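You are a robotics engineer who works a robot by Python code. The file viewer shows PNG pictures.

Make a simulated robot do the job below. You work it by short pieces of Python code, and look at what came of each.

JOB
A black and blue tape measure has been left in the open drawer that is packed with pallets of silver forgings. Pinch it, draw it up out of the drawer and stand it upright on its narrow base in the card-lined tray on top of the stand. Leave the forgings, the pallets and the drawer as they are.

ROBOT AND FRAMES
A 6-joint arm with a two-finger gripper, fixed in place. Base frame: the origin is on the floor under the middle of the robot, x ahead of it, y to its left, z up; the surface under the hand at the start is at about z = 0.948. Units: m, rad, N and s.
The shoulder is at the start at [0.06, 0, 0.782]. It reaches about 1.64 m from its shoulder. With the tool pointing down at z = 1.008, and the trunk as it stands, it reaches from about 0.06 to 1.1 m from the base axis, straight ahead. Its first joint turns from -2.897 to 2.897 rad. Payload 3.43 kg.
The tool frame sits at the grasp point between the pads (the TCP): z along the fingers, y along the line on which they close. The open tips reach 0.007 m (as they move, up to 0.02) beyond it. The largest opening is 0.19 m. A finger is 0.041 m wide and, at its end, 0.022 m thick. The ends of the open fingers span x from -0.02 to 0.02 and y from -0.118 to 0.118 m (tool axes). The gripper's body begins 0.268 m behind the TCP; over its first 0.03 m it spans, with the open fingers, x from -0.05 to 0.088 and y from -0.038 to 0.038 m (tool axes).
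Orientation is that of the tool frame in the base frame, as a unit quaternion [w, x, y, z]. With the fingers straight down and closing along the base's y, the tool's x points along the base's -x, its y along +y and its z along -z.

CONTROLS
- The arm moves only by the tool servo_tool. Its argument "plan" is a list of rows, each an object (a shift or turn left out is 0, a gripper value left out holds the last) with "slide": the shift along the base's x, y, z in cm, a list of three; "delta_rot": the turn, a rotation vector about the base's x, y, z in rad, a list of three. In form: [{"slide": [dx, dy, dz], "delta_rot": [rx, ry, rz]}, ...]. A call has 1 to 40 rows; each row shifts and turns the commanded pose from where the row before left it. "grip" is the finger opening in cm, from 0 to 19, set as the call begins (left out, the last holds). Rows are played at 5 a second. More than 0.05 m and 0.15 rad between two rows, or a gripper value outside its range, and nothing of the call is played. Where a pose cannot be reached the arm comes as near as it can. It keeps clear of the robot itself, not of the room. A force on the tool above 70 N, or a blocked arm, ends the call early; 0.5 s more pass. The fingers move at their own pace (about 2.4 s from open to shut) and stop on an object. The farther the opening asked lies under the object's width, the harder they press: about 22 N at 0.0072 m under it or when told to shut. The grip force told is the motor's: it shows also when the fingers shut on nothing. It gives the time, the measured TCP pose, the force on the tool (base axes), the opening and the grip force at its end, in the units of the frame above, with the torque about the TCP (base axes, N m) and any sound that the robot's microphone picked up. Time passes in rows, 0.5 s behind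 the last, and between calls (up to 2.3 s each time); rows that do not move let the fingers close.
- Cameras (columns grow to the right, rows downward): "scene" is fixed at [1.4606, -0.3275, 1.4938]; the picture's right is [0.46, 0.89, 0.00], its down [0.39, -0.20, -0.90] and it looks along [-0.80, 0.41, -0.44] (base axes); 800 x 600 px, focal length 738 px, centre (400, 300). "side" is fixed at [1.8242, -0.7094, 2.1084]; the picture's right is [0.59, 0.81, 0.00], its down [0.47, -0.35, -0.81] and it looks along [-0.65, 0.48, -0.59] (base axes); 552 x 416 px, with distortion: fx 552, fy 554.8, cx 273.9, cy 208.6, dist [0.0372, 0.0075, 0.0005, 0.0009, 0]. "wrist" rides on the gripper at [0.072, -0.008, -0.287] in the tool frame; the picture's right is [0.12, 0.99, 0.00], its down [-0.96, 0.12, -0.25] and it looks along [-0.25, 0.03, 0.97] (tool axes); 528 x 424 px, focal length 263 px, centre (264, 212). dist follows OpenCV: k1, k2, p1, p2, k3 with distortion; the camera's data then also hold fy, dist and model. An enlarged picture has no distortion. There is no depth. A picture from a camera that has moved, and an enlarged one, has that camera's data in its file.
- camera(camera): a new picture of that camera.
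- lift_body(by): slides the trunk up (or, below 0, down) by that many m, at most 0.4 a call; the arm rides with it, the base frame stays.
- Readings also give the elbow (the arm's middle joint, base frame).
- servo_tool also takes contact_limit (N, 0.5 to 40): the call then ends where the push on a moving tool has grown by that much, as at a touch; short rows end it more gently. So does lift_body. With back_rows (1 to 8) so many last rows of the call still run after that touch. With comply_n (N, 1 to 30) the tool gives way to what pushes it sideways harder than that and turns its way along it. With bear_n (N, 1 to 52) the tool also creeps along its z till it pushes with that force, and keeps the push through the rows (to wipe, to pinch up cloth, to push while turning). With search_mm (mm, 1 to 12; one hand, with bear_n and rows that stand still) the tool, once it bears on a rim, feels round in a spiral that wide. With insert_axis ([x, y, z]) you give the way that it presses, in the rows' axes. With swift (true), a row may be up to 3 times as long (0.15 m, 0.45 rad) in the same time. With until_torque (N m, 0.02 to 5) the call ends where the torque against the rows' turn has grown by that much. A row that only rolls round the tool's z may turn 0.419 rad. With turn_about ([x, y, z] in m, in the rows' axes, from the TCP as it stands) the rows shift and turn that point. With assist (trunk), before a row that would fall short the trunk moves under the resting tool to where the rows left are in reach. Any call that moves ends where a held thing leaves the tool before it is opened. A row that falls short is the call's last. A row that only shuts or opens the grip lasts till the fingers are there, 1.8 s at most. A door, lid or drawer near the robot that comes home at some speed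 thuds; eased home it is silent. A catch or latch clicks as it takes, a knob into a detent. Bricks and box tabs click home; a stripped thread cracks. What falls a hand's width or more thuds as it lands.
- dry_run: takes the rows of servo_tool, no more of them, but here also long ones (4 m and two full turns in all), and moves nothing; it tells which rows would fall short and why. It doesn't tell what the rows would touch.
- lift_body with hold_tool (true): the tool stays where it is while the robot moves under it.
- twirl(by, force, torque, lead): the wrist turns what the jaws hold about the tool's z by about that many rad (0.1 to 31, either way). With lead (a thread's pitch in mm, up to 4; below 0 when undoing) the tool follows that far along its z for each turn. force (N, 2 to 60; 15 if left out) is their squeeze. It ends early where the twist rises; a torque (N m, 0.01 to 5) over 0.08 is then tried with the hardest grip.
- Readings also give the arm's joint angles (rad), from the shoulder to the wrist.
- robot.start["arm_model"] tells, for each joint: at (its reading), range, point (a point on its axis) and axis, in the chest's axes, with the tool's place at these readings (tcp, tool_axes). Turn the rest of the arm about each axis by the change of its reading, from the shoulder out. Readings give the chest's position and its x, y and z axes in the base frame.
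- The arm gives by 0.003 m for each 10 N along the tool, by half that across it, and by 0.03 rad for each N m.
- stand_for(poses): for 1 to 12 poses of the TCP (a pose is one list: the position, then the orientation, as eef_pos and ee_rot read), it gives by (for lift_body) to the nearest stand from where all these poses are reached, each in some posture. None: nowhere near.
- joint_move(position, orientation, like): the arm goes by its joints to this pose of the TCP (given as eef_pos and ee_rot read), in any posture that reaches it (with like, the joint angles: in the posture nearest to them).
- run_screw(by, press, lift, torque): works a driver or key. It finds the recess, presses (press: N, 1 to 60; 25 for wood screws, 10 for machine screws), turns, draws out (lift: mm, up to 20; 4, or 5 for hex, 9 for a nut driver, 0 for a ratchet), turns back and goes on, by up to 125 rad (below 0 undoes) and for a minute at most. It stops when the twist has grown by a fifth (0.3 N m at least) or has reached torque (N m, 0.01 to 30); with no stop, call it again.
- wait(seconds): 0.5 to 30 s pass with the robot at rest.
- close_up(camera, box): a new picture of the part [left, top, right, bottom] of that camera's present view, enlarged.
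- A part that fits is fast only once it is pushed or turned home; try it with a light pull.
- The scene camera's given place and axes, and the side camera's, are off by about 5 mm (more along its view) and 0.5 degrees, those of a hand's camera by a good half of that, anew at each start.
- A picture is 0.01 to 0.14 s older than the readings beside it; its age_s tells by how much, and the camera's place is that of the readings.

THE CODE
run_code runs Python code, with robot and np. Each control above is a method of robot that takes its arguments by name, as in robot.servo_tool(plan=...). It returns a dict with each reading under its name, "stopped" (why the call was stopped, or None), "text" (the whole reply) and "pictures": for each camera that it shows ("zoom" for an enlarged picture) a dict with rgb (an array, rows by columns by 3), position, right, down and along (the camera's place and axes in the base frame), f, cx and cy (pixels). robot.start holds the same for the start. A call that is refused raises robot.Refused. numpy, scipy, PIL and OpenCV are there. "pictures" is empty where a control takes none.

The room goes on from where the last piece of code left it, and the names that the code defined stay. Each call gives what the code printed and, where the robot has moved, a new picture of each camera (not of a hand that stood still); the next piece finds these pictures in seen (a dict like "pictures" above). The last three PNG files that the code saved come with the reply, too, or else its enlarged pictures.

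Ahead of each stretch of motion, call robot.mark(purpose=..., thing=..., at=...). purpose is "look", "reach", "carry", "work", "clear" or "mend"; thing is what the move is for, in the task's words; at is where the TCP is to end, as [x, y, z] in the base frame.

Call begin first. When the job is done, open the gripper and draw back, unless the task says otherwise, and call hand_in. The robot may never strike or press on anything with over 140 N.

Request:
begin()

```text
The code runs in /workdir/runs/start0.
time_s: 0.0
eef_pos: [0.6937, -0.209, 1.2116]
ee_rot: [0.0, 0.0, 1.0, 0.001]
wrist_force: [0.0, -0.1, -0.2]
wrist_torque: [-0.02, 0.01, 0.02]
gripper_width: 0.1902
gripper_force: 0.1
joint angles: [0.318, 0.187, 0.0, 1.166, 0.0, 1.789, -0.318]
elbow: [0.2285, -0.054, 1.4689]
trunk travel left (down, up): [-0.157, 0.083]
chest position: [0.0002, -0.0004, 0.7825]
chest axes: [[1.0, -0.0002, -0.0001], [0.0002, 1.0, 0.0], [0.0001, 0.0, 1.0]]
at 0 s; pictures: scene, wrist, side
```

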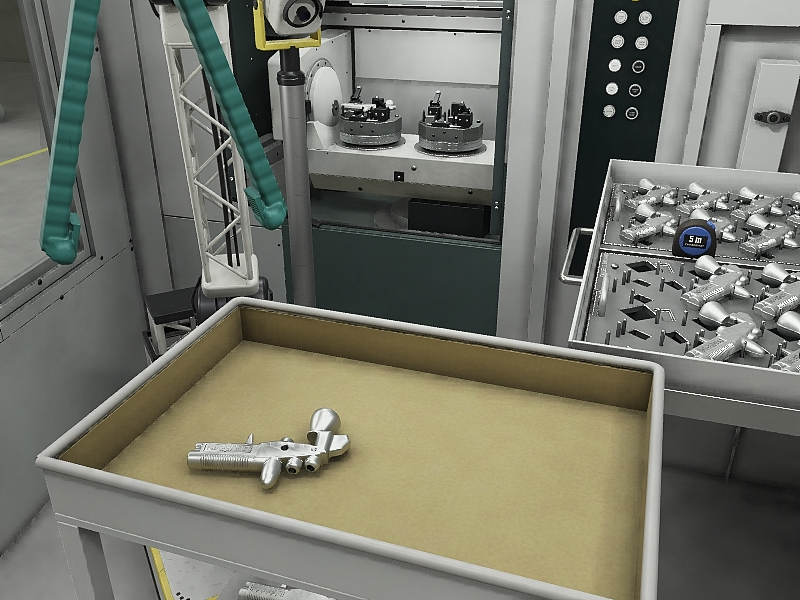

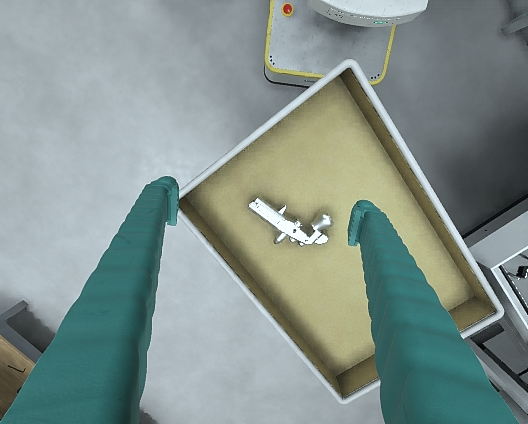

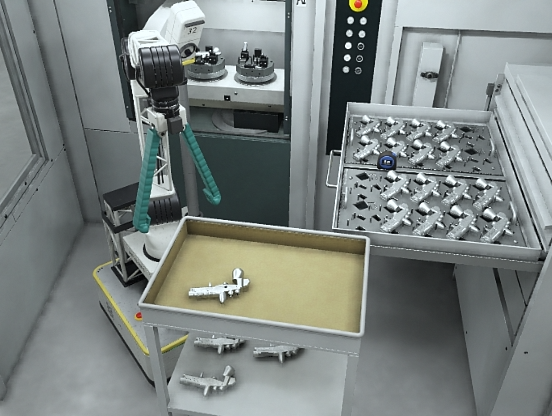

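```python
import json
from PIL import Image
print(robot.start.keys())
print(robot.start["arm_model"])
for k,p in robot.start["pictures"].items():
    print(k,{a:b for a,b in p.items() if a!='rgb'})
z1=robot.close_up(camera="scene",box=[635,190,755,280])
z2=robot.close_up(camera="side",box=[352,135,422,188])
z3=robot.close_up(camera="scene",box=[550,150,800,400])
for z in (z1,z2,z3):
    p=z['pictures']['zoom']
    print({a:b for a,b in p.items() if a!='rgb'},p['rgb'].shape)
```

```text
dict_keys(['stopped', 'text', 'time_s', 'eef_pos', 'ee_rot', 'wrist_force', 'wrist_torque', 'gripper_width', 'gripper_force', 'joint angles', 'elbow', 'trunk travel left (down, up)', 'chest position', 'chest axes', 'pictures', 'arm_model'])
{'at': [0.31835, 0.18623, 0.0, 1.16623, -0.00017, 1.78931, -0.31817], 'range': [[-2.86234, 2.86234], [-1.46608, 2.05949], [0.0, 0.0], [0.03491, 2.56563], [-2.86234, 2.86234], [-2.00713, 2.00713], [-3.00197, 3.00197]], 'point': [[0.06, 0.0, -0.2143], [0.06, 0.0, 0.0001], [0.0973, -0.0123, 0.2087], [0.2287, -0.0556, 0.6867], [0.371, -0.1025, 0.7687], [0.694, -0.2089, 0.8442], [0.694, -0.2089, 0.7742]], 'axis': [[0.0001, 0.0, -1.0], [0.313, 0.9498, 0.0], [0.0, 0.0, 0.0], [0.313, 0.9498, 0.0], [0.9272, -0.3055, 0.2168], [0.313, 0.9498, -0.0001], [0.0, -0.0001, -1.0]], 'slides': [False, False, False, False, False, False, False], 'tcp': [0.694, -0.209, 0.4292], 'tool_axes': [[-1.0, 0.0001, 0.0], [0.0001, 1.0, -0.0001], [0.0, -0.0001, -1.0]]}
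scene {'position': array([ 1.4606, -0.3275,  1.4938]), 'right': array([0.4614, 0.8872, 0.    ]), 'down': array([ 0.3901, -0.2029, -0.8981]), 'along': array([-0.7968,  0.4144, -0.4397]), 'f': 737.9, 'cx': 400.0, 'cy': 300.0, 'age_s': 0.036}
wrist {'position': array([ 0.6229, -0.2191,  1.4987]), 'right': array([-1.187e-01,  9.929e-01, -5.000e-04]), 'down': array([0.9622, 0.1151, 0.247 ]), 'along': array([ 0.2454,  0.0288, -0.969 ]), 'f': 262.9, 'cx': 264.0, 'cy': 212.0, 'age_s': 0.02}
side {'position': array([ 1.8242, -0.7094,  2.1084]), 'right': array([0.5927, 0.8054, 0.    ]), 'down': array([ 0.4726, -0.3478, -0.8097]), 'along': array([-0.6522,  0.4799, -0.5868]), 'f': 552.0, 'cx': 273.9, 'cy': 208.6, 'fy': 554.8, 'dist': array([0.0372, 0.0075, 0.0005, 0.0009, 0.    ]), 'model': 'radial', 'age_s': 0.047}
{'position': array([ 1.4606, -0.3275,  1.4938]), 'right': array([0.4614, 0.8872, 0.    ]), 'down': array([ 0.3901, -0.2029, -0.8981]), 'along': array([-0.7968,  0.4144, -0.4397]), 'f': 4919.5, 'cx': -1566.7, 'cy': 733.3, 'age_s': 0.036} (600, 800, 3)
{'position': array([ 1.8242, -0.7094,  2.1084]), 'right': array([0.5927, 0.8054, 0.    ]), 'down': array([ 0.4726, -0.3478, -0.8097]), 'along': array([-0.6522,  0.4799, -0.5868]), 'f': 4368.4, 'cx': -616.7, 'cy': 578.6, 'age_s': 0.047} (417, 552, 3)
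{'position': array([ 1.4606, -0.3275,  1.4938]), 'right': array([0.4614, 0.8872, 0.    ]), 'down': array([ 0.3901, -0.2029, -0.8981]), 'along': array([-0.7968,  0.4144, -0.4397]), 'f': 1771.0, 'cx': -160.0, 'cy': 360.0, 'age_s': 0.036} (600, 800, 3)
at 0 s; pictures: 002_zoom.png, 003_zoom.png, 004_zoom.png
```

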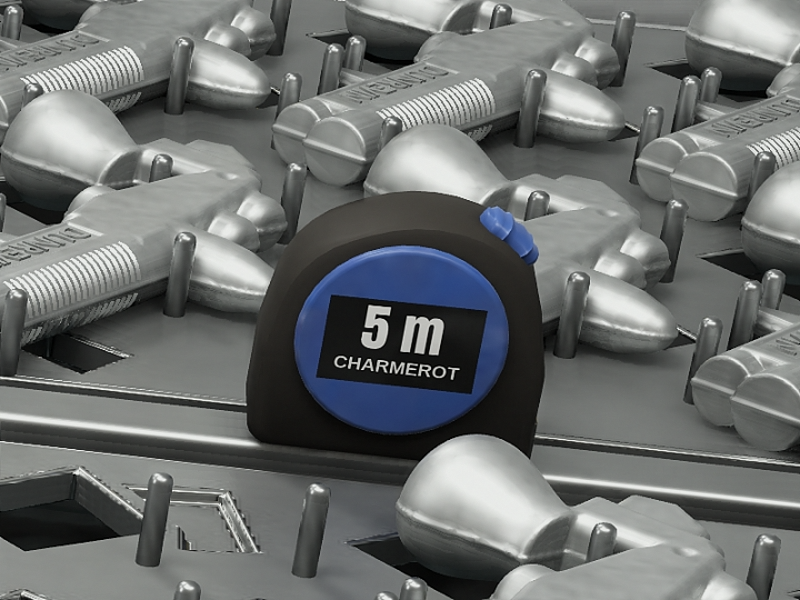

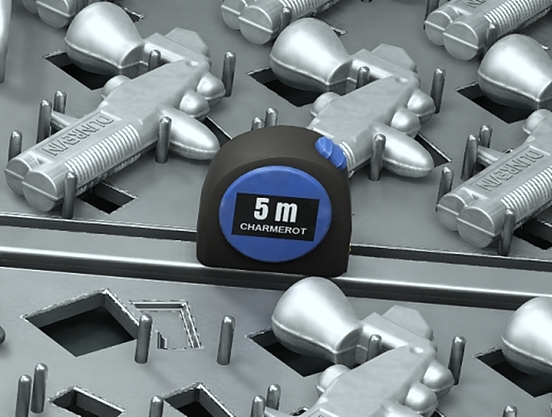

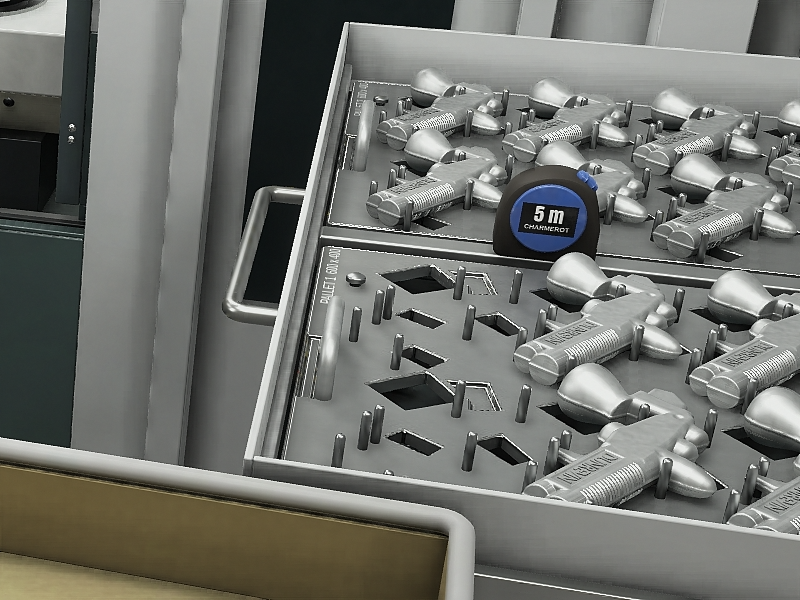

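```python
import cv2
def ray(p,u,v):
    fx=p['f'];fy=p.get('fy',fx)
    if 'dist' in p:
        K=np.array([[fx,0,p['cx']],[0,fy,p['cy']],[0,0,1]])
        x,y=cv2.undistortPoints(np.array([[[u,v]]],float),K,np.array(p['dist']))[0,0]
    else: x=(u-p['cx'])/fx;y=(v-p['cy'])/fy
    d=np.array(p['along'])+x*np.array(p['right'])+y*np.array(p['down'])
    return np.array(p['position']),d/np.linalg.norm(d)
def tri(*obs):
    A=np.zeros((3,3));b=np.zeros(3);rs=[ray(*o) for o in obs]
    for o,d in rs:
        M=np.eye(3)-np.outer(d,d);A+=M;b+=M@o
    X=np.linalg.solve(A,b)
    return X,[round(float(np.linalg.norm(np.cross(X-o,d))),4) for o,d in rs]
def onz(p,u,v,z):
    o,d=ray(p,u,v);return o+d*(z-o[2])/d[2]
def proj(p,X):
    d=np.array(X)-p['position'];z=d@p['along'];x=d@p['right']/z;y=d@p['down']/z
    if 'dist' in p:
        k1,k2,p1,p2,k3=p['dist'];r2=x*x+y*y;s=1+k1*r2+k2*r2*r2
        x,y=x*s+2*p1*x*y+p2*(r2+2*x*x),y*s+p1*(r2+2*y*y)+2*p2*x*y
    return np.array([p['cx']+p['f']*x,p['cy']+p.get('fy',p['f'])*y])
np.set_printoptions(precision=4,suppress=True)
P0=robot.start['pictures'];A=z1['pictures']['zoom'];B=z2['pictures']['zoom']
pts={'labTL':((331,295),(235,193)),'labTR':((487,311),(319,199)),'labBR':((471,394),(315,241)),'labBL':((317,377),(232,234)),'btn':((510,233),(331,152)),'baseL':((256,441),(202,265)),'pin1':((161,476),(145,316)),'pin2':((318,486),(227,316))}
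for k,(a,b) in pts.items(): print(k,*tri((A,*a),(B,*b)))
S,W,D=P0['scene'],P0['wrist'],P0['side']
print('tray corners')
print(tri((S,240,299),(W,350,62),(D,187,216)))
print(tri((S,39,461),(W,176,197),(D,140,305)))
print(tri((S,660,367),(W,502,314),(D,368,238)))
print(tri((W,341,402),(D,363,336)))
print('floor corners')
print(tri((S,244,340),(W,340,76),(D,190,235)))
print('forging',tri((S,190,459),(W,252,203),(D,190,293)),tri((S,324,418),(W,325,220),(D,238,272)))
print('drawer',tri((S,612,160),(D,348,102)),tri((S,569,342),(D,333,229)))
```

```text
labTL [0.5946 0.7045 1.0155] [0.0036, 0.0036]
labTR [0.6208 0.7352 1.0141] [0.0039, 0.0039]
labBR [0.62   0.7371 0.9893] [0.0043, 0.0043]
labBL [0.5929 0.7076 0.9904] [0.004, 0.004]
btn [0.6111 0.7505 1.0306] [0.0039, 0.0039]
baseL [0.5799 0.7035 0.9675] [0.0041, 0.0041]
pin1 [0.6193 0.6237 0.9878] [0.0036, 0.0036]
pin2 [0.6409 0.6574 0.9864] [0.0033, 0.0033]
tray corners
(array([ 0.4756, -0.0837,  1.0153]), [0.0025, 0.01, 0.0105])
(array([ 0.7402, -0.3732,  1.0056]), [0.0034, 0.0023, 0.0051])
(array([0.9088, 0.3275, 1.0122]), [0.0014, 0.0035, 0.0039])
(array([1.1872, 0.0368, 1.0101]), [0.0062, 0.0062])
floor corners
(array([ 0.481 , -0.0832,  0.9448]), [0.0022, 0.0071, 0.0092])
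forging (array([ 0.7444, -0.2254,  0.9613]), [0.0044, 0.0053, 0.0079]) (array([ 0.7603, -0.068 ,  0.972 ]), [0.0008, 0.0071, 0.0066])
drawer (array([0.1275, 0.9574, 1.0066]), [0.0049, 0.0049]) (array([0.8072, 0.2698, 1.0131]), [0.004, 0.004])
at 0 s; pictures: none, as the robot has not moved
```

```python
z4=robot.close_up(camera="scene",box=[20,100,320,325])
z5=robot.close_up(camera="wrist",box=[130,130,410,300])
z6=robot.close_up(camera="side",box=[320,90,552,265])
C=z3['pictures']['zoom']
# seam direction
for z in (0.96,0.97):
    a=onz(A,0,418,z);b=onz(A,800,502,z);print(a,b,np.degrees(np.arctan2(*(b-a)[1::-1])))
    a=onz(B,0,249,z);b=onz(B,552,303,z);print(a,b,np.degrees(np.arctan2(*(b-a)[1::-1])))
a=onz(C,246,457,1.01);b=onz(C,346,23,1.01);c=onz(C,800,59,1.01);d=onz(C,800,536,1.01)
print(a,b,c,d,[np.degrees(np.arctan2(*(q)[1::-1])) for q in (b-a,c-b,d-a)])
a=onz(A,331,295,1.015);b=onz(A,487,311,1.015);print(a,b,np.degrees(np.arctan2(*(b-a)[1::-1])))
a=onz(B,235,193,1.015);b=onz(B,319,199,1.015);print(a,b,np.degrees(np.arctan2(*(b-a)[1::-1])))
```

```text
[0.5179 0.6642 0.96  ] [0.664  0.8151 0.96  ] 45.91883528016411
[0.5044 0.6446 0.96  ] [0.7021 0.8283 0.96  ] 42.885493169871914
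[0.5356 0.6456 0.97  ] [0.6789 0.7936 0.97  ] 45.918835280164046
[0.5159 0.6328 0.97  ] [0.7119 0.8149 0.97  ] 42.885493169871914
[0.7979 0.2729 1.01  ] [0.1302 0.9441 1.01  ] [0.4275 1.2396 1.01  ] [0.996 0.473 1.01 ] [np.float64(134.85205003175645), np.float64(44.82307247279051), np.float64(45.28376926836573)]
[0.5906 0.7038 1.015 ] [0.6186 0.7317 1.015 ] 44.96591662486516
[0.5971 0.7071 1.015 ] [0.6252 0.7359 1.015 ] 45.584902440103235
at 0 s; pictures: 005_zoom.png, 006_zoom.png, 007_zoom.png
```

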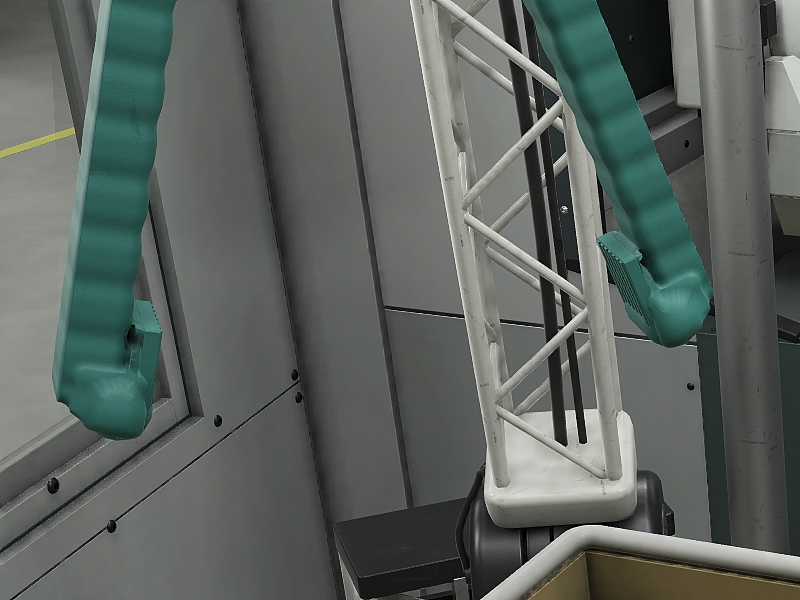

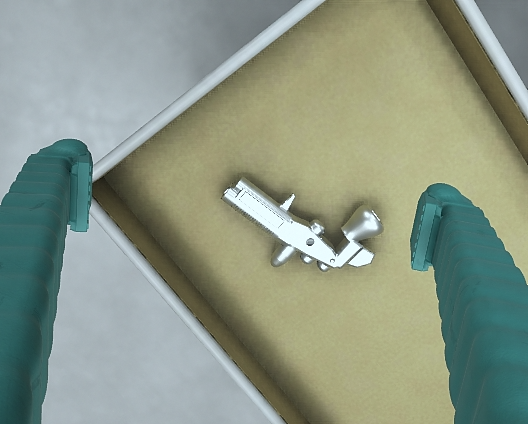

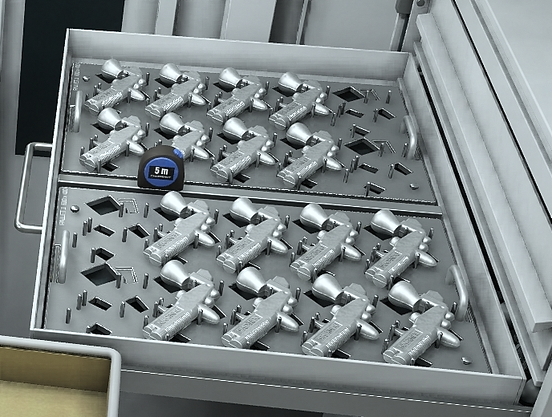

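```python
from scipy.spatial.transform import Rotation as Rot
def rows_from(pts,yaws=None):
    pts=np.array(pts);out=[]
    for i in range(1,len(pts)):
        r={'slide':[float(x) for x in (pts[i]-pts[i-1])*100]}
        if yaws is not None:r['delta_rot']=[0,0,float(yaws[i]-yaws[i-1])]
        out.append(r)
    return out
def ease(n):
    t=np.linspace(0,1,n+1);return t*t*(3-2*t)
def bez(cp,s):
    from math import comb
    cp=np.array(cp,float);n=len(cp)-1
    return sum(comb(n,i)*((1-s)**(n-i)*s**i)[:,None]*cp[i] for i in range(n+1))
def bez_arc(cp,s):
    u=np.linspace(0,1,1001);p=bez(cp,u);L=np.r_[0,np.cumsum(np.linalg.norm(np.diff(p,axis=0),axis=1))]
    return bez(cp,np.interp(s*L[-1],L,u))
p0=np.array(robot.start['eef_pos']);p1=np.array([0.595,0.733,1.11])
s=ease(32)
path=bez_arc([p0,[0.66,0.15,1.21],[0.60,0.70,1.23],p1],s)
plan1=rows_from(path,s*np.pi/4)
print(max(np.linalg.norm(r['slide']) for r in plan1))
print(robot.dry_run(plan=plan1+[{'slide':[0,0,-10]},{'slide':[0,0,14]},{'slide':[28,-65,0]},{'slide':[0,0,-16]}])['text'])
```

```text
4.5541862675937494
every row is in reach
at 0 s; pictures: scene, wrist, side
```

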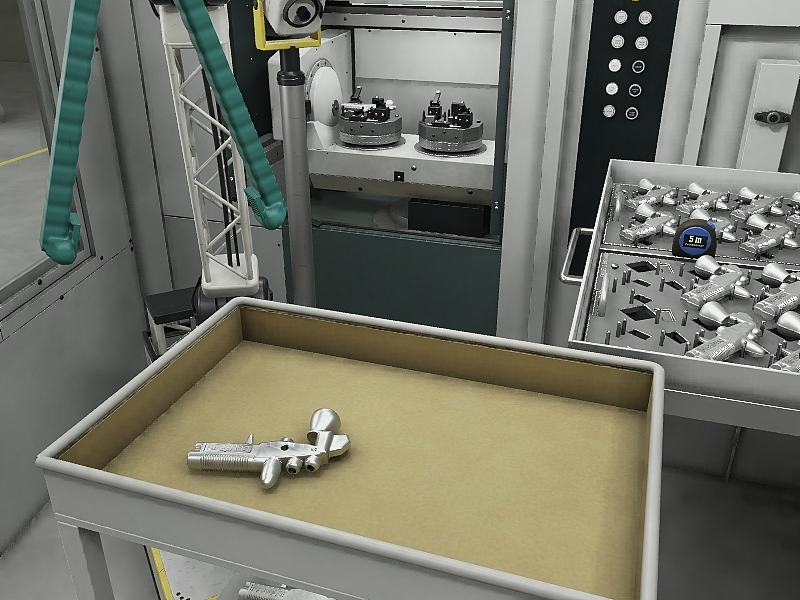

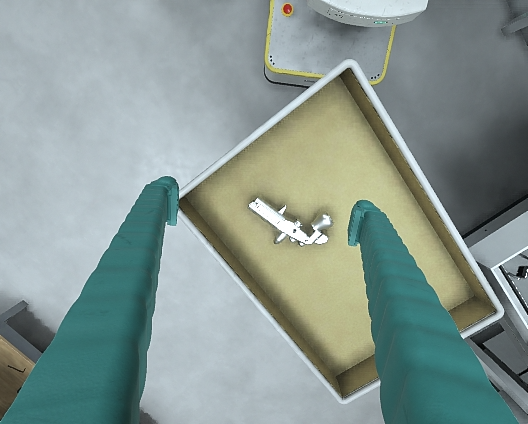

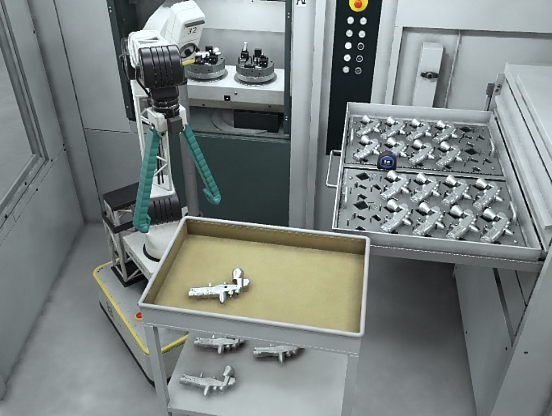

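```python
robot.mark(purpose="reach",thing="black and blue tape measure",at=p1.tolist())
r1=robot.servo_tool(plan=plan1,grip=7.5)
print(r1['text'])
w1=robot.close_up(camera="wrist",box=[204,140,324,236])['pictures']['zoom']
s1=robot.close_up(camera="scene",box=[600,130,800,280])['pictures']['zoom']
d1=robot.close_up(camera="side",box=[330,95,450,185])['pictures']['zoom']
```

```text
time_s: 6.9
eef_pos: [0.5956, 0.7328, 1.1079]
ee_rot: [0.002, -0.382, 0.924, 0.0]
wrist_force: [-0.8, -0.7, 0.0]
wrist_torque: [0.0, 0.0, -0.02]
gripper_width: 0.075
gripper_force: 0.0
joint angles: [-0.941, 0.571, 0.0, 0.752, -0.002, 1.817, 0.157]
elbow: [0.3085, 0.3417, 1.3498]
joints allow a turn about the tool's z of: [2.793, -3.142]
trunk travel left (down, up): [-0.157, 0.083]
chest position: [0.0002, -0.0001, 0.7825]
chest axes: [[1.0, 0.0, -0.0001], [0.0, 1.0, -0.0003], [0.0001, 0.0003, 1.0]]
at 7 s; pictures: scene, wrist, side, 011_zoom.png, 012_zoom.png, 013_zoom.png
```

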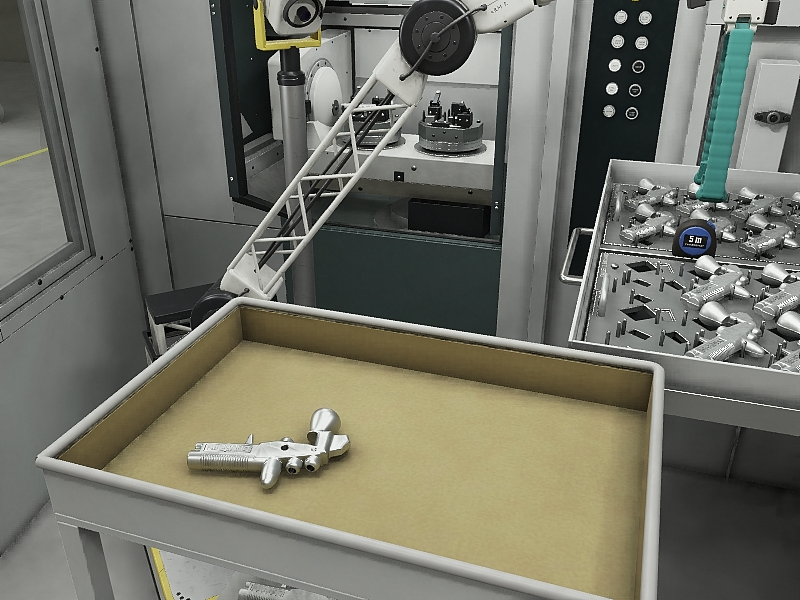

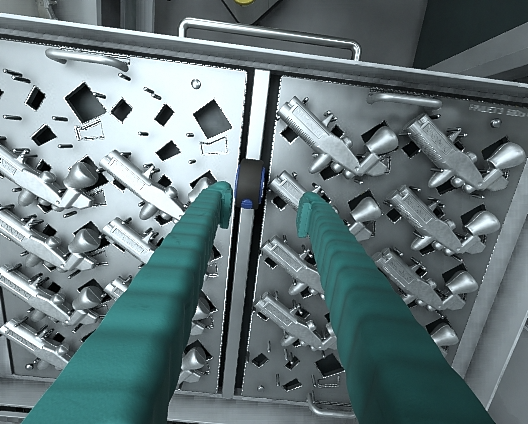

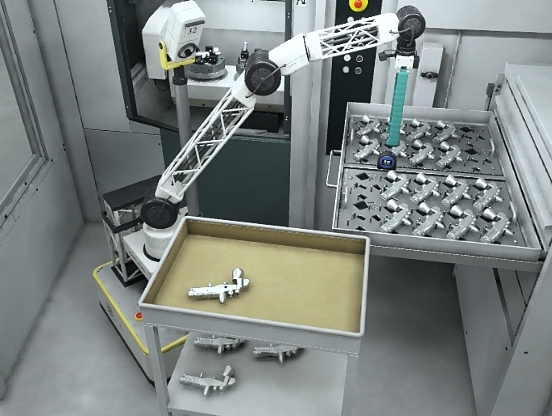

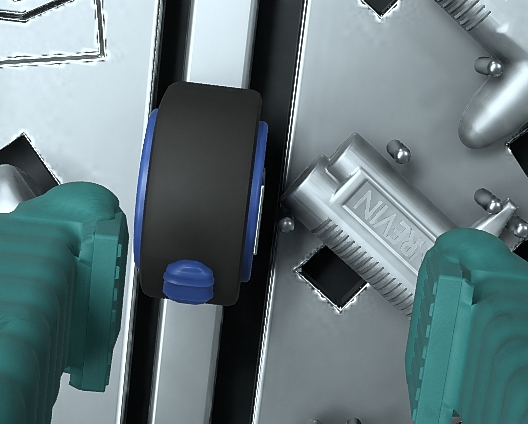

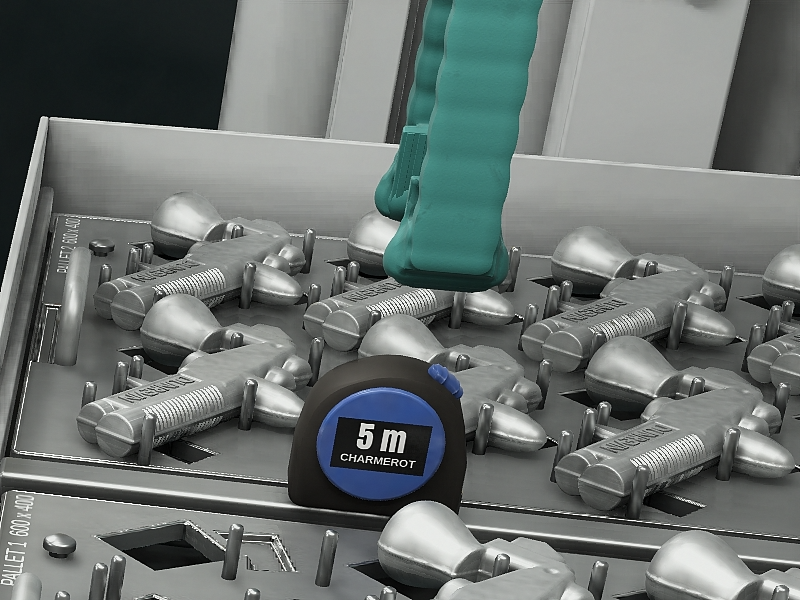

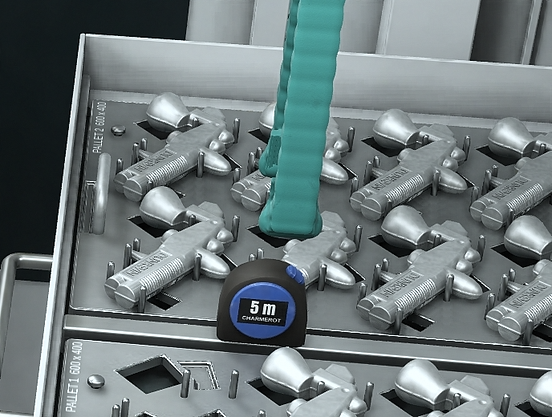

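```python
U=np.array([1,1,0])/2**.5;N=np.array([-1,1,0])/2**.5
tcp=np.array(r1['eef_pos'])
def loc(X): d=X-tcp;return np.array([d@U,d@N,X[2]])
print({a:b for a,b in w1.items() if a!='rgb'}, loc(w1['position']))
X,e=tri((A,510,233),(B,331,152),(w1,188,282));print('btn',X,loc(X),e)
X,e=tri((A,510,233),(w1,188,282));print('btn',X,loc(X),e)
X,e=tri((B,331,152),(w1,188,282));print('btn',X,loc(X),e)
for nm,uv,z in [('discL top',(152,110),1.0),('discL bot',(135,262),1.0),('discR top',(267,123),1.0),('discR bot',(251,281),1.0),('rearL',(170,83),0.975),('rearR',(260,90),0.975),('frontL',(142,292),1.005),('frontR',(237,303),1.005),('rail L',(192,0),.965),('rail R',(257,0),.965),('railL',(153,423),.965),('railR',(210,423),.965)]:
    print(nm,loc(onz(w1,*uv,z)))
# fingers
print('pads',loc(onz(w1,127,225,1.1)),loc(onz(w1,419,265,1.1)))
print('tcp px',proj(w1,tcp),proj(w1,tcp+N*.0375),proj(w1,tcp-N*.0375))
print('finger tip',*[loc(tri((s1,441,289),(d1,289,236))[0])],tri((s1,441,289),(d1,289,236))[1])
def onn(p,u,v,n):
    o,d=ray(p,u,v);t=(n-(o-tcp)@N)/(d@N);return loc(o+t*d)
print('tip on n',onn(s1,441,289,-0.05),onn(d1,289,236,-0.05))
for nm,a,b in [('disc c',(401,342),(275,217)),('base',(256,442),(202,265)),('base mid',(390,457),(272,271)),('left',(247,400),(196,240)),('right',(543,375),(352,225))]:
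    print(nm,onn(A,*a,-0.031),onn(B,*b,-0.031))
print('top',onn(A,420,191,-0.003),onn(B,280,126,-0.003))
w2=robot.close_up(camera="wrist",box=[144,100,384,292])['pictures']['zoom']
```

```text
{'position': array([0.5494, 0.6768, 1.3975]), 'right': array([-0.785 ,  0.6195, -0.001 ]), 'down': array([0.5996, 0.7602, 0.2499]), 'along': array([ 0.1555,  0.1956, -0.9682]), 'f': 1156.9, 'cx': 264.0, 'cy': 317.6, 'age_s': 0.042} [-0.0723 -0.0069  1.3975]
btn [0.6232 0.7303 1.04  ] [ 0.0178 -0.0213  1.04  ] [0.0014, 0.008, 0.0069]
btn [0.621  0.7272 1.0385] [ 0.014  -0.0219  1.0385] [0.0029, 0.0029]
btn [0.6235 0.7304 1.0412] [ 0.018  -0.0215  1.0412] [0.0075, 0.0075]
discL top [-0.0381 -0.0415  1.    ]
discL bot [ 0.015  -0.0426  1.    ]
discR top [-0.0383 -0.0023  1.    ]
discR bot [ 0.017  -0.0014  1.    ]
rearL [-0.0462 -0.0382  0.975 ]
rearR [-0.0476 -0.0059  0.975 ]
frontL [ 0.0242 -0.0387  1.005 ]
frontR [ 0.0243 -0.0054  1.005 ]
rail L [-0.0758 -0.0339  0.965 ]
rail R [-0.0785 -0.0106  0.965 ]
railL [ 0.0865 -0.0328  0.965 ]
railR [ 0.0839 -0.0104  0.965 ]
pads [-0.0165 -0.0365  1.1   ] [-0.0149  0.0405  1.1   ]
tcp px [259.0186 309.4683] [402.8513 325.9419] [114.1577 292.8769]
finger tip [ 0.0115 -0.0249  1.0806] [0.0042, 0.0042]
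tip on n [ 0.0046 -0.05    1.0888] [ 0.0134 -0.05    1.0938]
disc c [-0.0058 -0.031   1.0088] [ 0.0025 -0.031   1.0103]
base [-0.0375 -0.031   0.9759] [-0.0292 -0.031   0.9801]
base mid [-0.0031 -0.031   0.9758] [ 0.0046 -0.031   0.9798]
left [-0.0416 -0.031   0.9877] [-0.0335 -0.031   0.994 ]
right [ 0.0307 -0.031   1.0037] [ 0.0393 -0.031   1.0091]
top [-0.0053 -0.003   1.042 ] [ 0.0011 -0.003   1.0447]
at 7 s; pictures: 015_zoom.png
```

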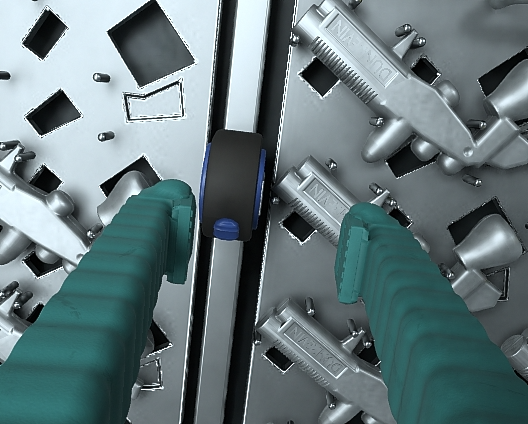

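```python
for nm,a,b,w in [('pin1',(161,476),(145,316),(98,77)),('pin2',(318,486),(227,316),(103,136))]:
    X,e=tri((A,*a),(w2,*w));print(nm,loc(X),e)
    X,e=tri((B,*b),(w2,*w));print(nm,loc(X),e)
for z in (0.98,0.99,1.0):
    print(z,'cone',loc(onz(w2,130,172,z)),loc(onz(w2,147,183,z)),loc(onz(w2,100,210,z)),'rear forging',loc(onz(w1,283,197,z)),loc(onz(w1,322,157,z)),'pin',loc(onz(w1,286,225,z)))
for n in (-0.07,-0.08,-0.09):print('cone top',onn(A,470,435,n),onn(B,312,278,n))
for n in (0.02,0.03): print('rear forging',onn(B,335,140,n+.04))
# same parts on neighbours
X,e=tri((A,184,235),(w2,378,123));print('pin',loc(X),e)
for nm,a,b,n in [('disc c',(401,342),(275,217),-0.044),('base',(256,442),(202,265),-0.039),('base mid',(390,457),(272,271),-0.039),('top',(420,191),(280,126),-0.011)]:
    print(nm,onn(A,*a,n),onn(B,*b,n))
print('pad top / bottom of far finger',onn(s1,412,132,0.036),onn(s1,400,205,0.039),onn(s1,395,219,0.048))
```

```text
pin1 [-0.069  -0.1184  0.9978] [0.0036, 0.0036]
pin1 [-0.0654 -0.1173  1.0023] [0.0073, 0.0073]
pin2 [-0.0308 -0.1134  0.9976] [0.0037, 0.0037]
pin2 [-0.0274 -0.1123  1.002 ] [0.0075, 0.0075]
0.98 cone [-0.0095 -0.0973  0.98  ] [-0.003  -0.0845  0.98  ] [ 0.0209 -0.1175  0.98  ] rear forging [-0.0109  0.0069  0.98  ] [-0.0269  0.019   0.98  ] pin [-0.0008  0.0092  0.98  ]
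0.99 cone [-0.011  -0.0951  0.99  ] [-0.0046 -0.0827  0.99  ] [ 0.0187 -0.1148  0.99  ] rear forging [-0.0124  0.0065  0.99  ] [-0.028   0.0184  0.99  ] pin [-0.0025  0.0088  0.99  ]
1.0 cone [-0.0125 -0.0929  1.    ] [-0.0063 -0.0808  1.    ] [ 0.0164 -0.1122  1.    ] rear forging [-0.0139  0.0062  1.    ] [-0.0291  0.0178  1.    ] pin [-0.0043  0.0084  1.    ]
cone top [ 0.0112 -0.07    0.9995] [ 0.0204 -0.07    1.0014]
cone top [ 0.0101 -0.08    1.0034] [ 0.0195 -0.08    1.0074]
cone top [ 0.0089 -0.09    1.0072] [ 0.0186 -0.09    1.0135]
rear forging [0.034  0.06   1.0036]
rear forging [0.035  0.07   0.9979]
pin [-0.062   0.0711  0.9973] [0.003, 0.003]
disc c [-0.007  -0.044   1.0136] [ 0.0014 -0.044   1.018 ]
base [-0.0381 -0.039   0.979 ] [-0.0297 -0.039   0.9849]
base mid [-0.0039 -0.039   0.9789] [ 0.004  -0.039   0.9847]
top [-0.0061 -0.011   1.0446] [ 0.0005 -0.011   1.0492]
pad top / bottom of far finger [-0.0105  0.036   1.1332] [-0.0096  0.039   1.0987] [-0.0098  0.048   1.0895]
at 7 s; pictures: none, as the robot has not moved
```

```python
w3=robot.close_up(camera="wrist",box=[205,155,325,251])['pictures']['zoom']
for a,b,z in [((187,282),(338,302),1.133),((168,281),(356,304),1.133),((177,179),(364,204),1.098)]:
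    l,r=loc(onz(w2,*a,z)),loc(onz(w2,*b,z));print(l,r,(l+r)/2)
```

```text
[ 0.017  -0.0339  1.133 ] [0.0186 0.0396 1.133 ] [0.0178 0.0029 1.133 ]
[ 0.0176 -0.0429  1.133 ] [0.0185 0.0484 1.133 ] [0.0181 0.0027 1.133 ]
[-0.0265 -0.0473  1.098 ] [-0.0249  0.0512  1.098 ] [-0.0257  0.002   1.098 ]
at 7 s; pictures: 016_zoom.png
```

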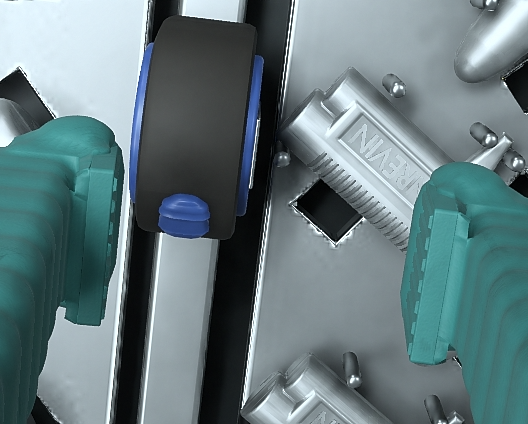

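```python
g=tcp+U*-0.011+N*-0.0245;g[2]=1.026
cp=[tcp,[g[0],g[1],1.095],[g[0],g[1],1.085],[g[0],g[1],1.07],g]
path=bez_arc(cp,ease(12))
print(np.array([loc(p) for p in path]))
robot.mark(purpose="reach",thing="black and blue tape measure",at=g.tolist())
r2=robot.servo_tool(plan=rows_from(path),grip=6.6,contact_limit=6)
print(r2['text'])
w4=robot.close_up(camera="wrist",box=[204,160,324,256])['pictures']['zoom']
s4=robot.close_up(camera="scene",box=[635,190,755,280])['pictures']['zoom']
d4=robot.close_up(camera="side",box=[352,135,422,188])['pictures']['zoom']
```

```text
[[ 0.      0.      1.1079]
 [-0.0007 -0.0015  1.1071]
 [-0.0025 -0.0056  1.1047]
 [-0.0052 -0.0115  1.1006]
 [-0.0081 -0.0179  1.094 ]
 [-0.01   -0.0224  1.0843]
 [-0.0108 -0.024   1.0728]
 [-0.011  -0.0244  1.0612]
 [-0.011  -0.0245  1.0503]
 [-0.011  -0.0245  1.0406]
 [-0.011  -0.0245  1.0329]
 [-0.011  -0.0245  1.0278]
 [-0.011  -0.0245  1.026 ]]
time_s: 11.2
eef_pos: [0.605, 0.7077, 1.0277]
ee_rot: [0.002, -0.382, 0.924, 0.0]
wrist_force: [-0.8, -0.4, 0.2]
wrist_torque: [-0.01, -0.01, 0.02]
gripper_width: 0.0657
gripper_force: 0.0
joint angles: [-0.916, 0.501, 0.0, 1.04, -0.002, 1.599, 0.133]
elbow: [0.292, 0.2994, 1.3802]
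joints allow a turn about the tool's z of: [2.793, -3.142]
trunk travel left (down, up): [-0.157, 0.083]
chest position: [0.0002, -0.0002, 0.7825]
chest axes: [[1.0, 0.0, 0.0], [0.0, 1.0, -0.0003], [0.0, 0.0003, 1.0]]
at 11 s; pictures: scene, wrist, side, 018_zoom.png, 019_zoom.png, 020_zoom.png
```

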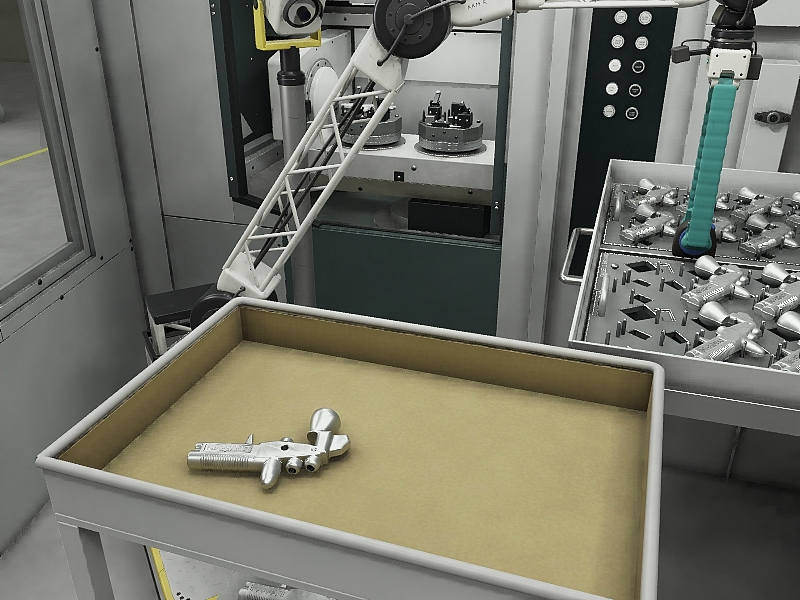

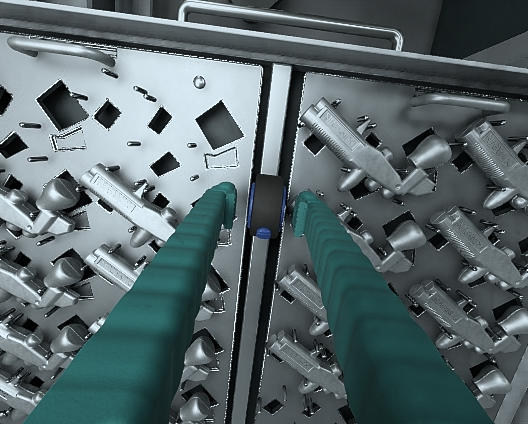

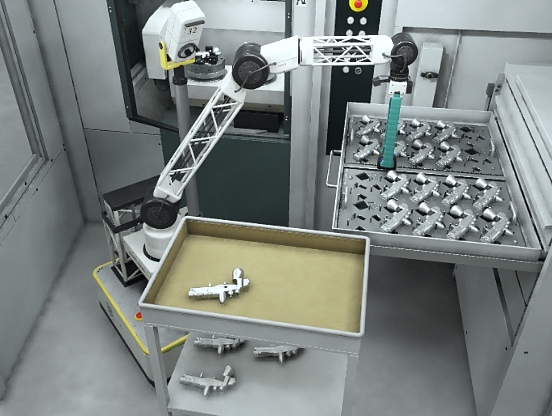

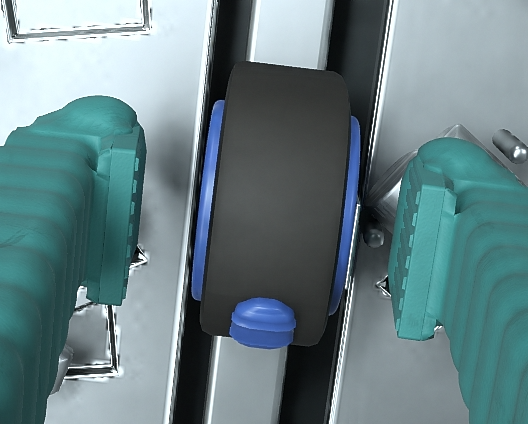

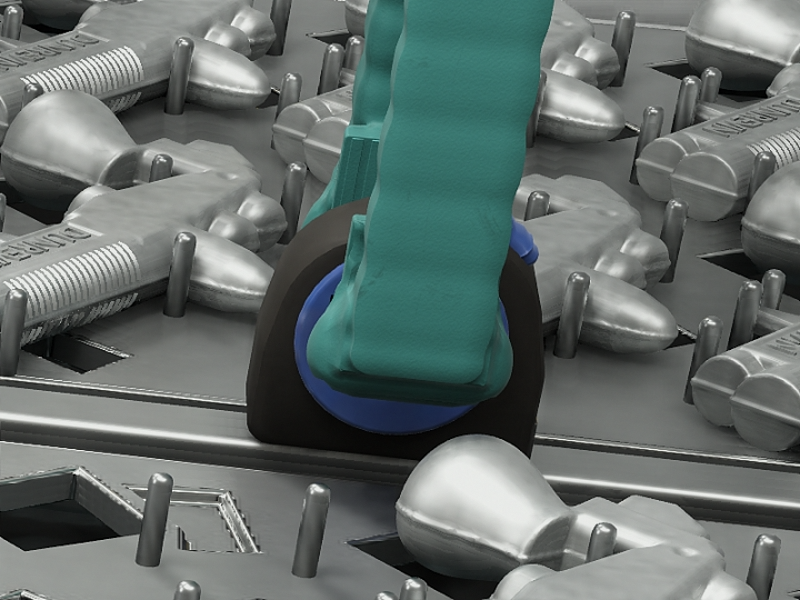

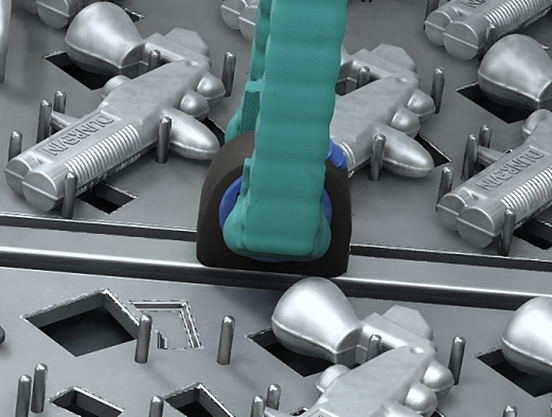

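```python
d=N*0.0025+np.array([0,0,-0.003])
robot.mark(purpose="reach",thing="black and blue tape measure",at=(np.array(r2['eef_pos'])+d).tolist())
r3=robot.servo_tool(plan=[{'slide':(d*100).tolist()}]+[{'slide':[0,0,0]}]*5,grip=3.0)
print(r3['text'])
w5=robot.close_up(camera="wrist",box=[204,160,324,256])['pictures']['zoom']
s5=robot.close_up(camera="scene",box=[635,190,755,280])['pictures']['zoom']
```

```text
time_s: 12.5
eef_pos: [0.6023, 0.7093, 1.0249]
ee_rot: [0.001, -0.382, 0.924, 0.0]
wrist_force: [-0.1, -0.4, 0.2]
mean force: [0.07, -0.05, 0.01]
wrist_torque: [0.01, 0.03, 0.01]
gripper_width: 0.0321
gripper_force: 3.8
joint angles: [-0.918, 0.501, 0.0, 1.047, -0.002, 1.592, 0.134]
elbow: [0.2911, 0.3029, 1.3791]
joints allow a turn about the tool's z of: [2.793, -3.142]
trunk travel left (down, up): [-0.157, 0.083]
chest position: [0.0002, -0.0001, 0.7825]
chest axes: [[1.0, 0.0, -0.0001], [0.0, 1.0, -0.0003], [0.0001, 0.0003, 1.0]]
at 13 s; pictures: scene, wrist, side, 023_zoom.png, 024_zoom.png
```

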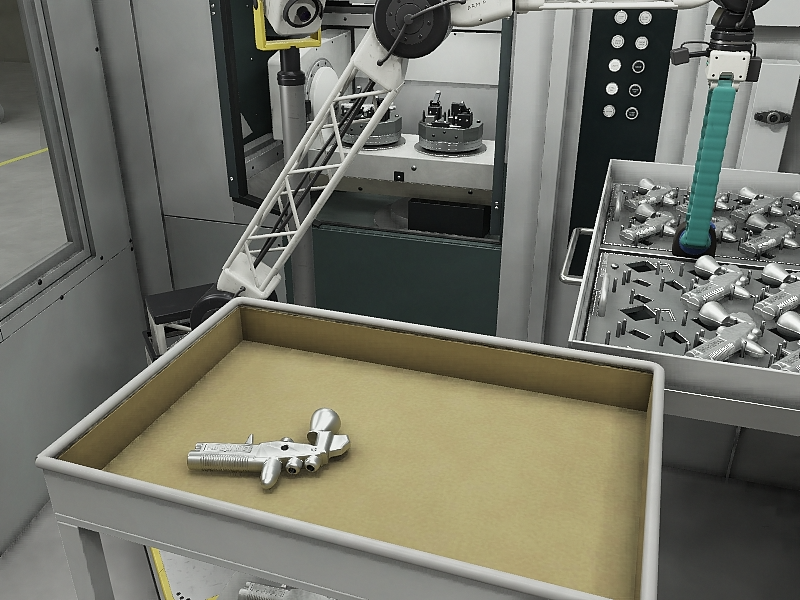

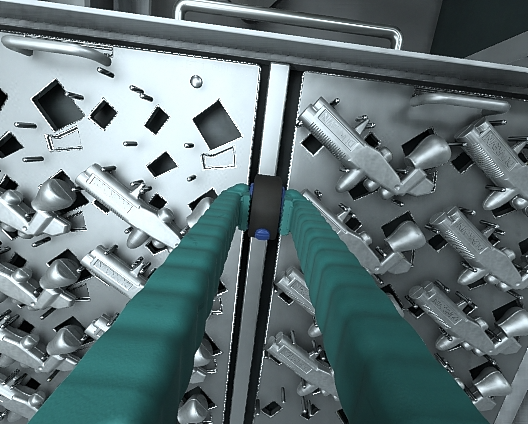

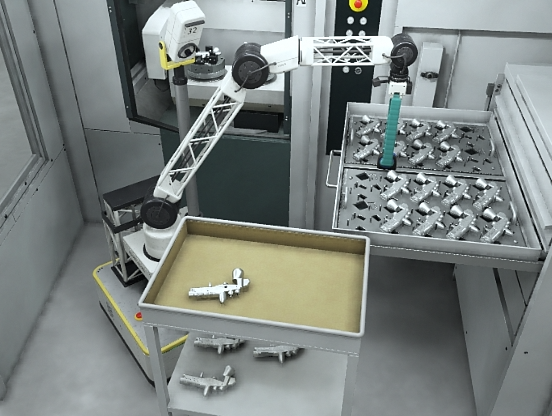

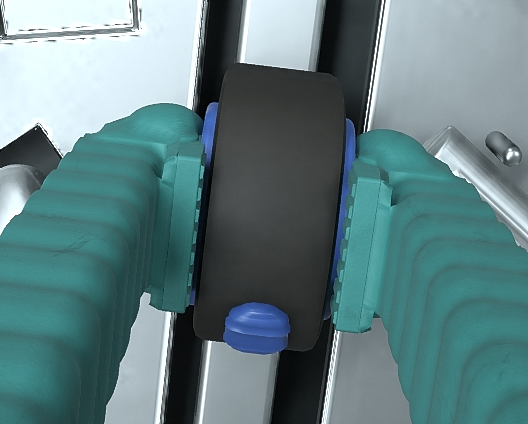

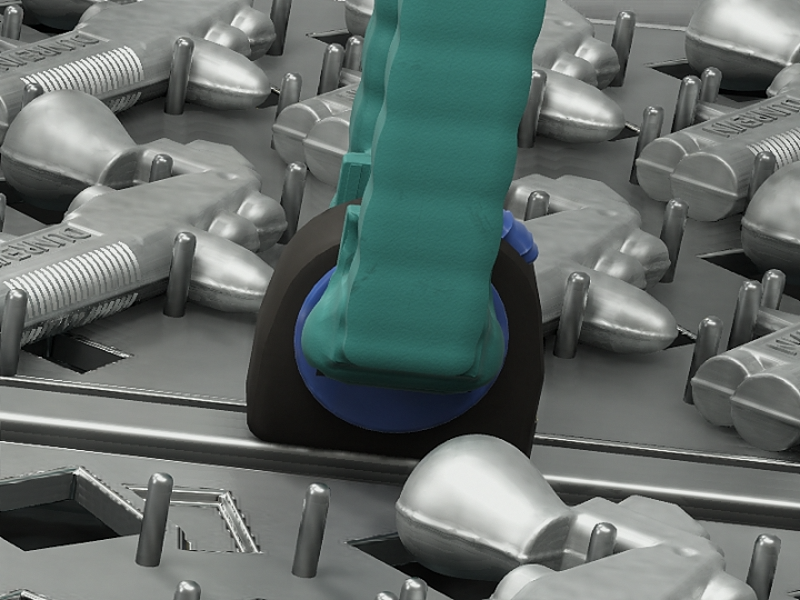

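```python
r4=robot.servo_tool(plan=[{'slide':[0,0,0]}]*3,grip=2.3)
print(r4['gripper_width'],r4['gripper_force'],r4['wrist_force'],r4['eef_pos'])
if r4['gripper_force']>14:
    a=np.array(r4['eef_pos']);b=a+[0,0,0.085]
    robot.mark(purpose="carry",thing="black and blue tape measure",at=b.tolist())
    r5=robot.servo_tool(plan=rows_from(bez([a,b],ease(7))))
    print(r5['text'])
w6=robot.close_up(camera="wrist",box=[204,160,324,256])['pictures']['zoom']
s6=robot.close_up(camera="scene",box=[620,160,780,280])['pictures']['zoom']
```

```text
0.0321 20.2 [-0.4, 0.8, 0.2] [0.6025, 0.7097, 1.0249]
time_s: 15.9
eef_pos: [0.6015, 0.7081, 1.1106]
ee_rot: [0.001, -0.382, 0.924, 0.0]
wrist_force: [0.0, -0.7, -3.4]
wrist_torque: [0.01, 0.0, 0.01]
gripper_width: 0.0321
gripper_force: 20.5
joint angles: [-0.918, 0.536, 0.0, 0.813, -0.002, 1.791, 0.134]
elbow: [0.303, 0.3201, 1.364]
joints allow a turn about the tool's z of: [2.793, -3.142]
trunk travel left (down, up): [-0.157, 0.083]
chest position: [0.0003, -0.0001, 0.7825]
chest axes: [[1.0, 0.0, -0.0001], [0.0, 1.0, -0.0004], [0.0001, 0.0004, 1.0]]
at 16 s; pictures: scene, wrist, side, 028_zoom.png, 029_zoom.png
```

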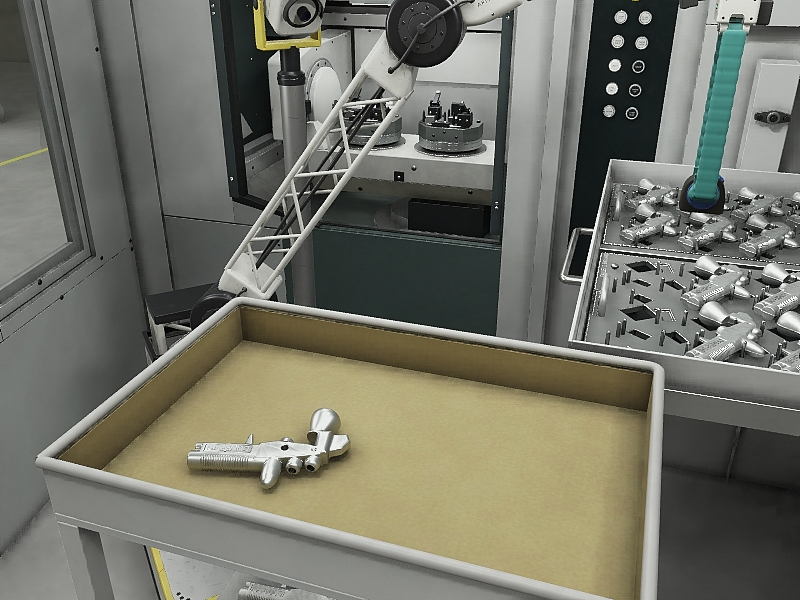

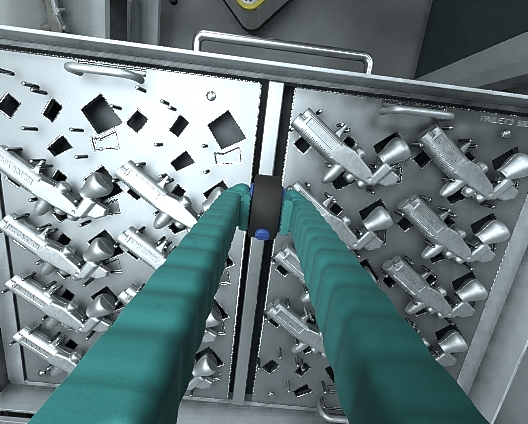

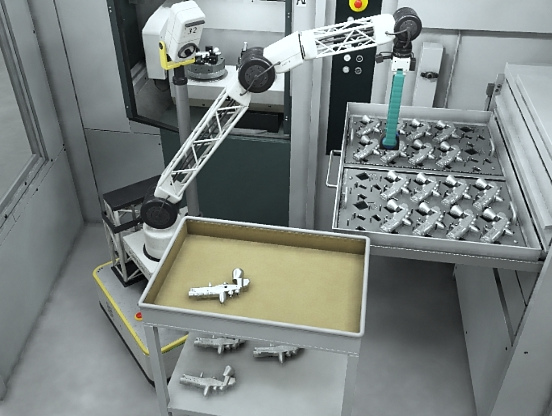

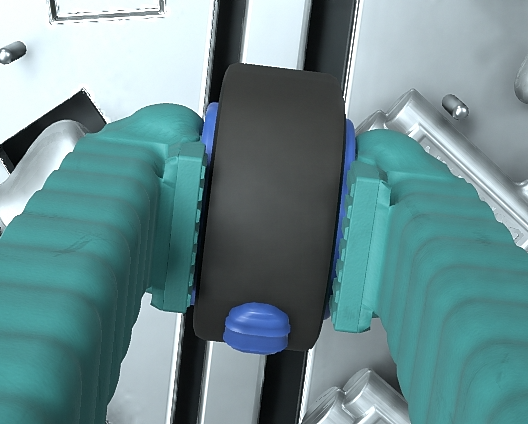

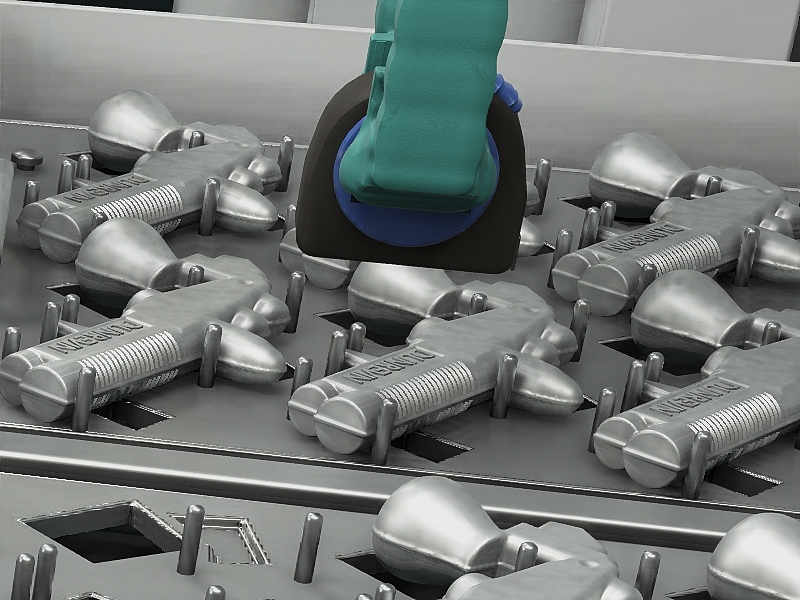

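```python
a=np.array(r5['eef_pos']);b=np.array([0.905,0.07,1.014])
path=bez_arc([a,[0.70,0.50,1.14],[0.87,0.14,1.14],[0.905,0.07,1.13],b],ease(26))
print(path[8:]);pl=rows_from(path);print(max(np.linalg.norm(r['slide']) for r in pl))
robot.mark(purpose="carry",thing="black and blue tape measure",at=[0.905,0.07,0.994])
r6=robot.servo_tool(plan=pl)
print(r6['text'])
c=proj(S,b)
s7=robot.close_up(camera="scene",box=[int(c[0]-120),int(c[1]-70),int(c[0]+120),int(c[1]+110)])['pictures']['zoom']
w7=robot.close_up(camera="wrist",box=[204,160,324,256])['pictures']['zoom']
```

```text
[[0.6753 0.5521 1.1255]
 [0.692  0.5169 1.1276]
 [0.7095 0.4799 1.1293]
 [0.7278 0.4414 1.1306]
 [0.7465 0.4019 1.1315]
 [0.7654 0.362  1.1318]
 [0.7843 0.3221 1.1314]
 [0.8031 0.2827 1.1301]
 [0.8214 0.2442 1.1278]
 [0.839  0.2073 1.1242]
 [0.8556 0.1725 1.1187]
 [0.8709 0.1406 1.1106]
 [0.8843 0.1127 1.0989]
 [0.8948 0.0908 1.0822]
 [0.9012 0.0777 1.0618]
 [0.904  0.0721 1.0422]
 [0.9048 0.0704 1.0269]
 [0.905  0.07   1.0173]
 [0.905  0.07   1.014 ]]
4.41904023366058
time_s: 21.4
eef_pos: [0.908, 0.0714, 1.0144]
ee_rot: [0.001, -0.382, 0.924, 0.0]
wrist_force: [0.4, 0.0, -2.0]
wrist_torque: [0.0, 0.03, 0.0]
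gripper_width: 0.0321
gripper_force: 20.1
joint angles: [-0.084, 0.426, 0.0, 1.194, 0.0, 1.52, -0.7]
elbow: [0.3933, 0.0284, 1.4068]
joints allow a turn about the tool's z of: [3.665, -2.269]
trunk travel left (down, up): [-0.157, 0.083]
chest position: [0.0004, -0.0003, 0.7825]
chest axes: [[1.0, 0.0, -0.0002], [0.0, 1.0, -0.0001], [0.0002, 0.0001, 1.0]]
at 21 s; pictures: scene, wrist, side, 032_zoom.png, 033_zoom.png
```

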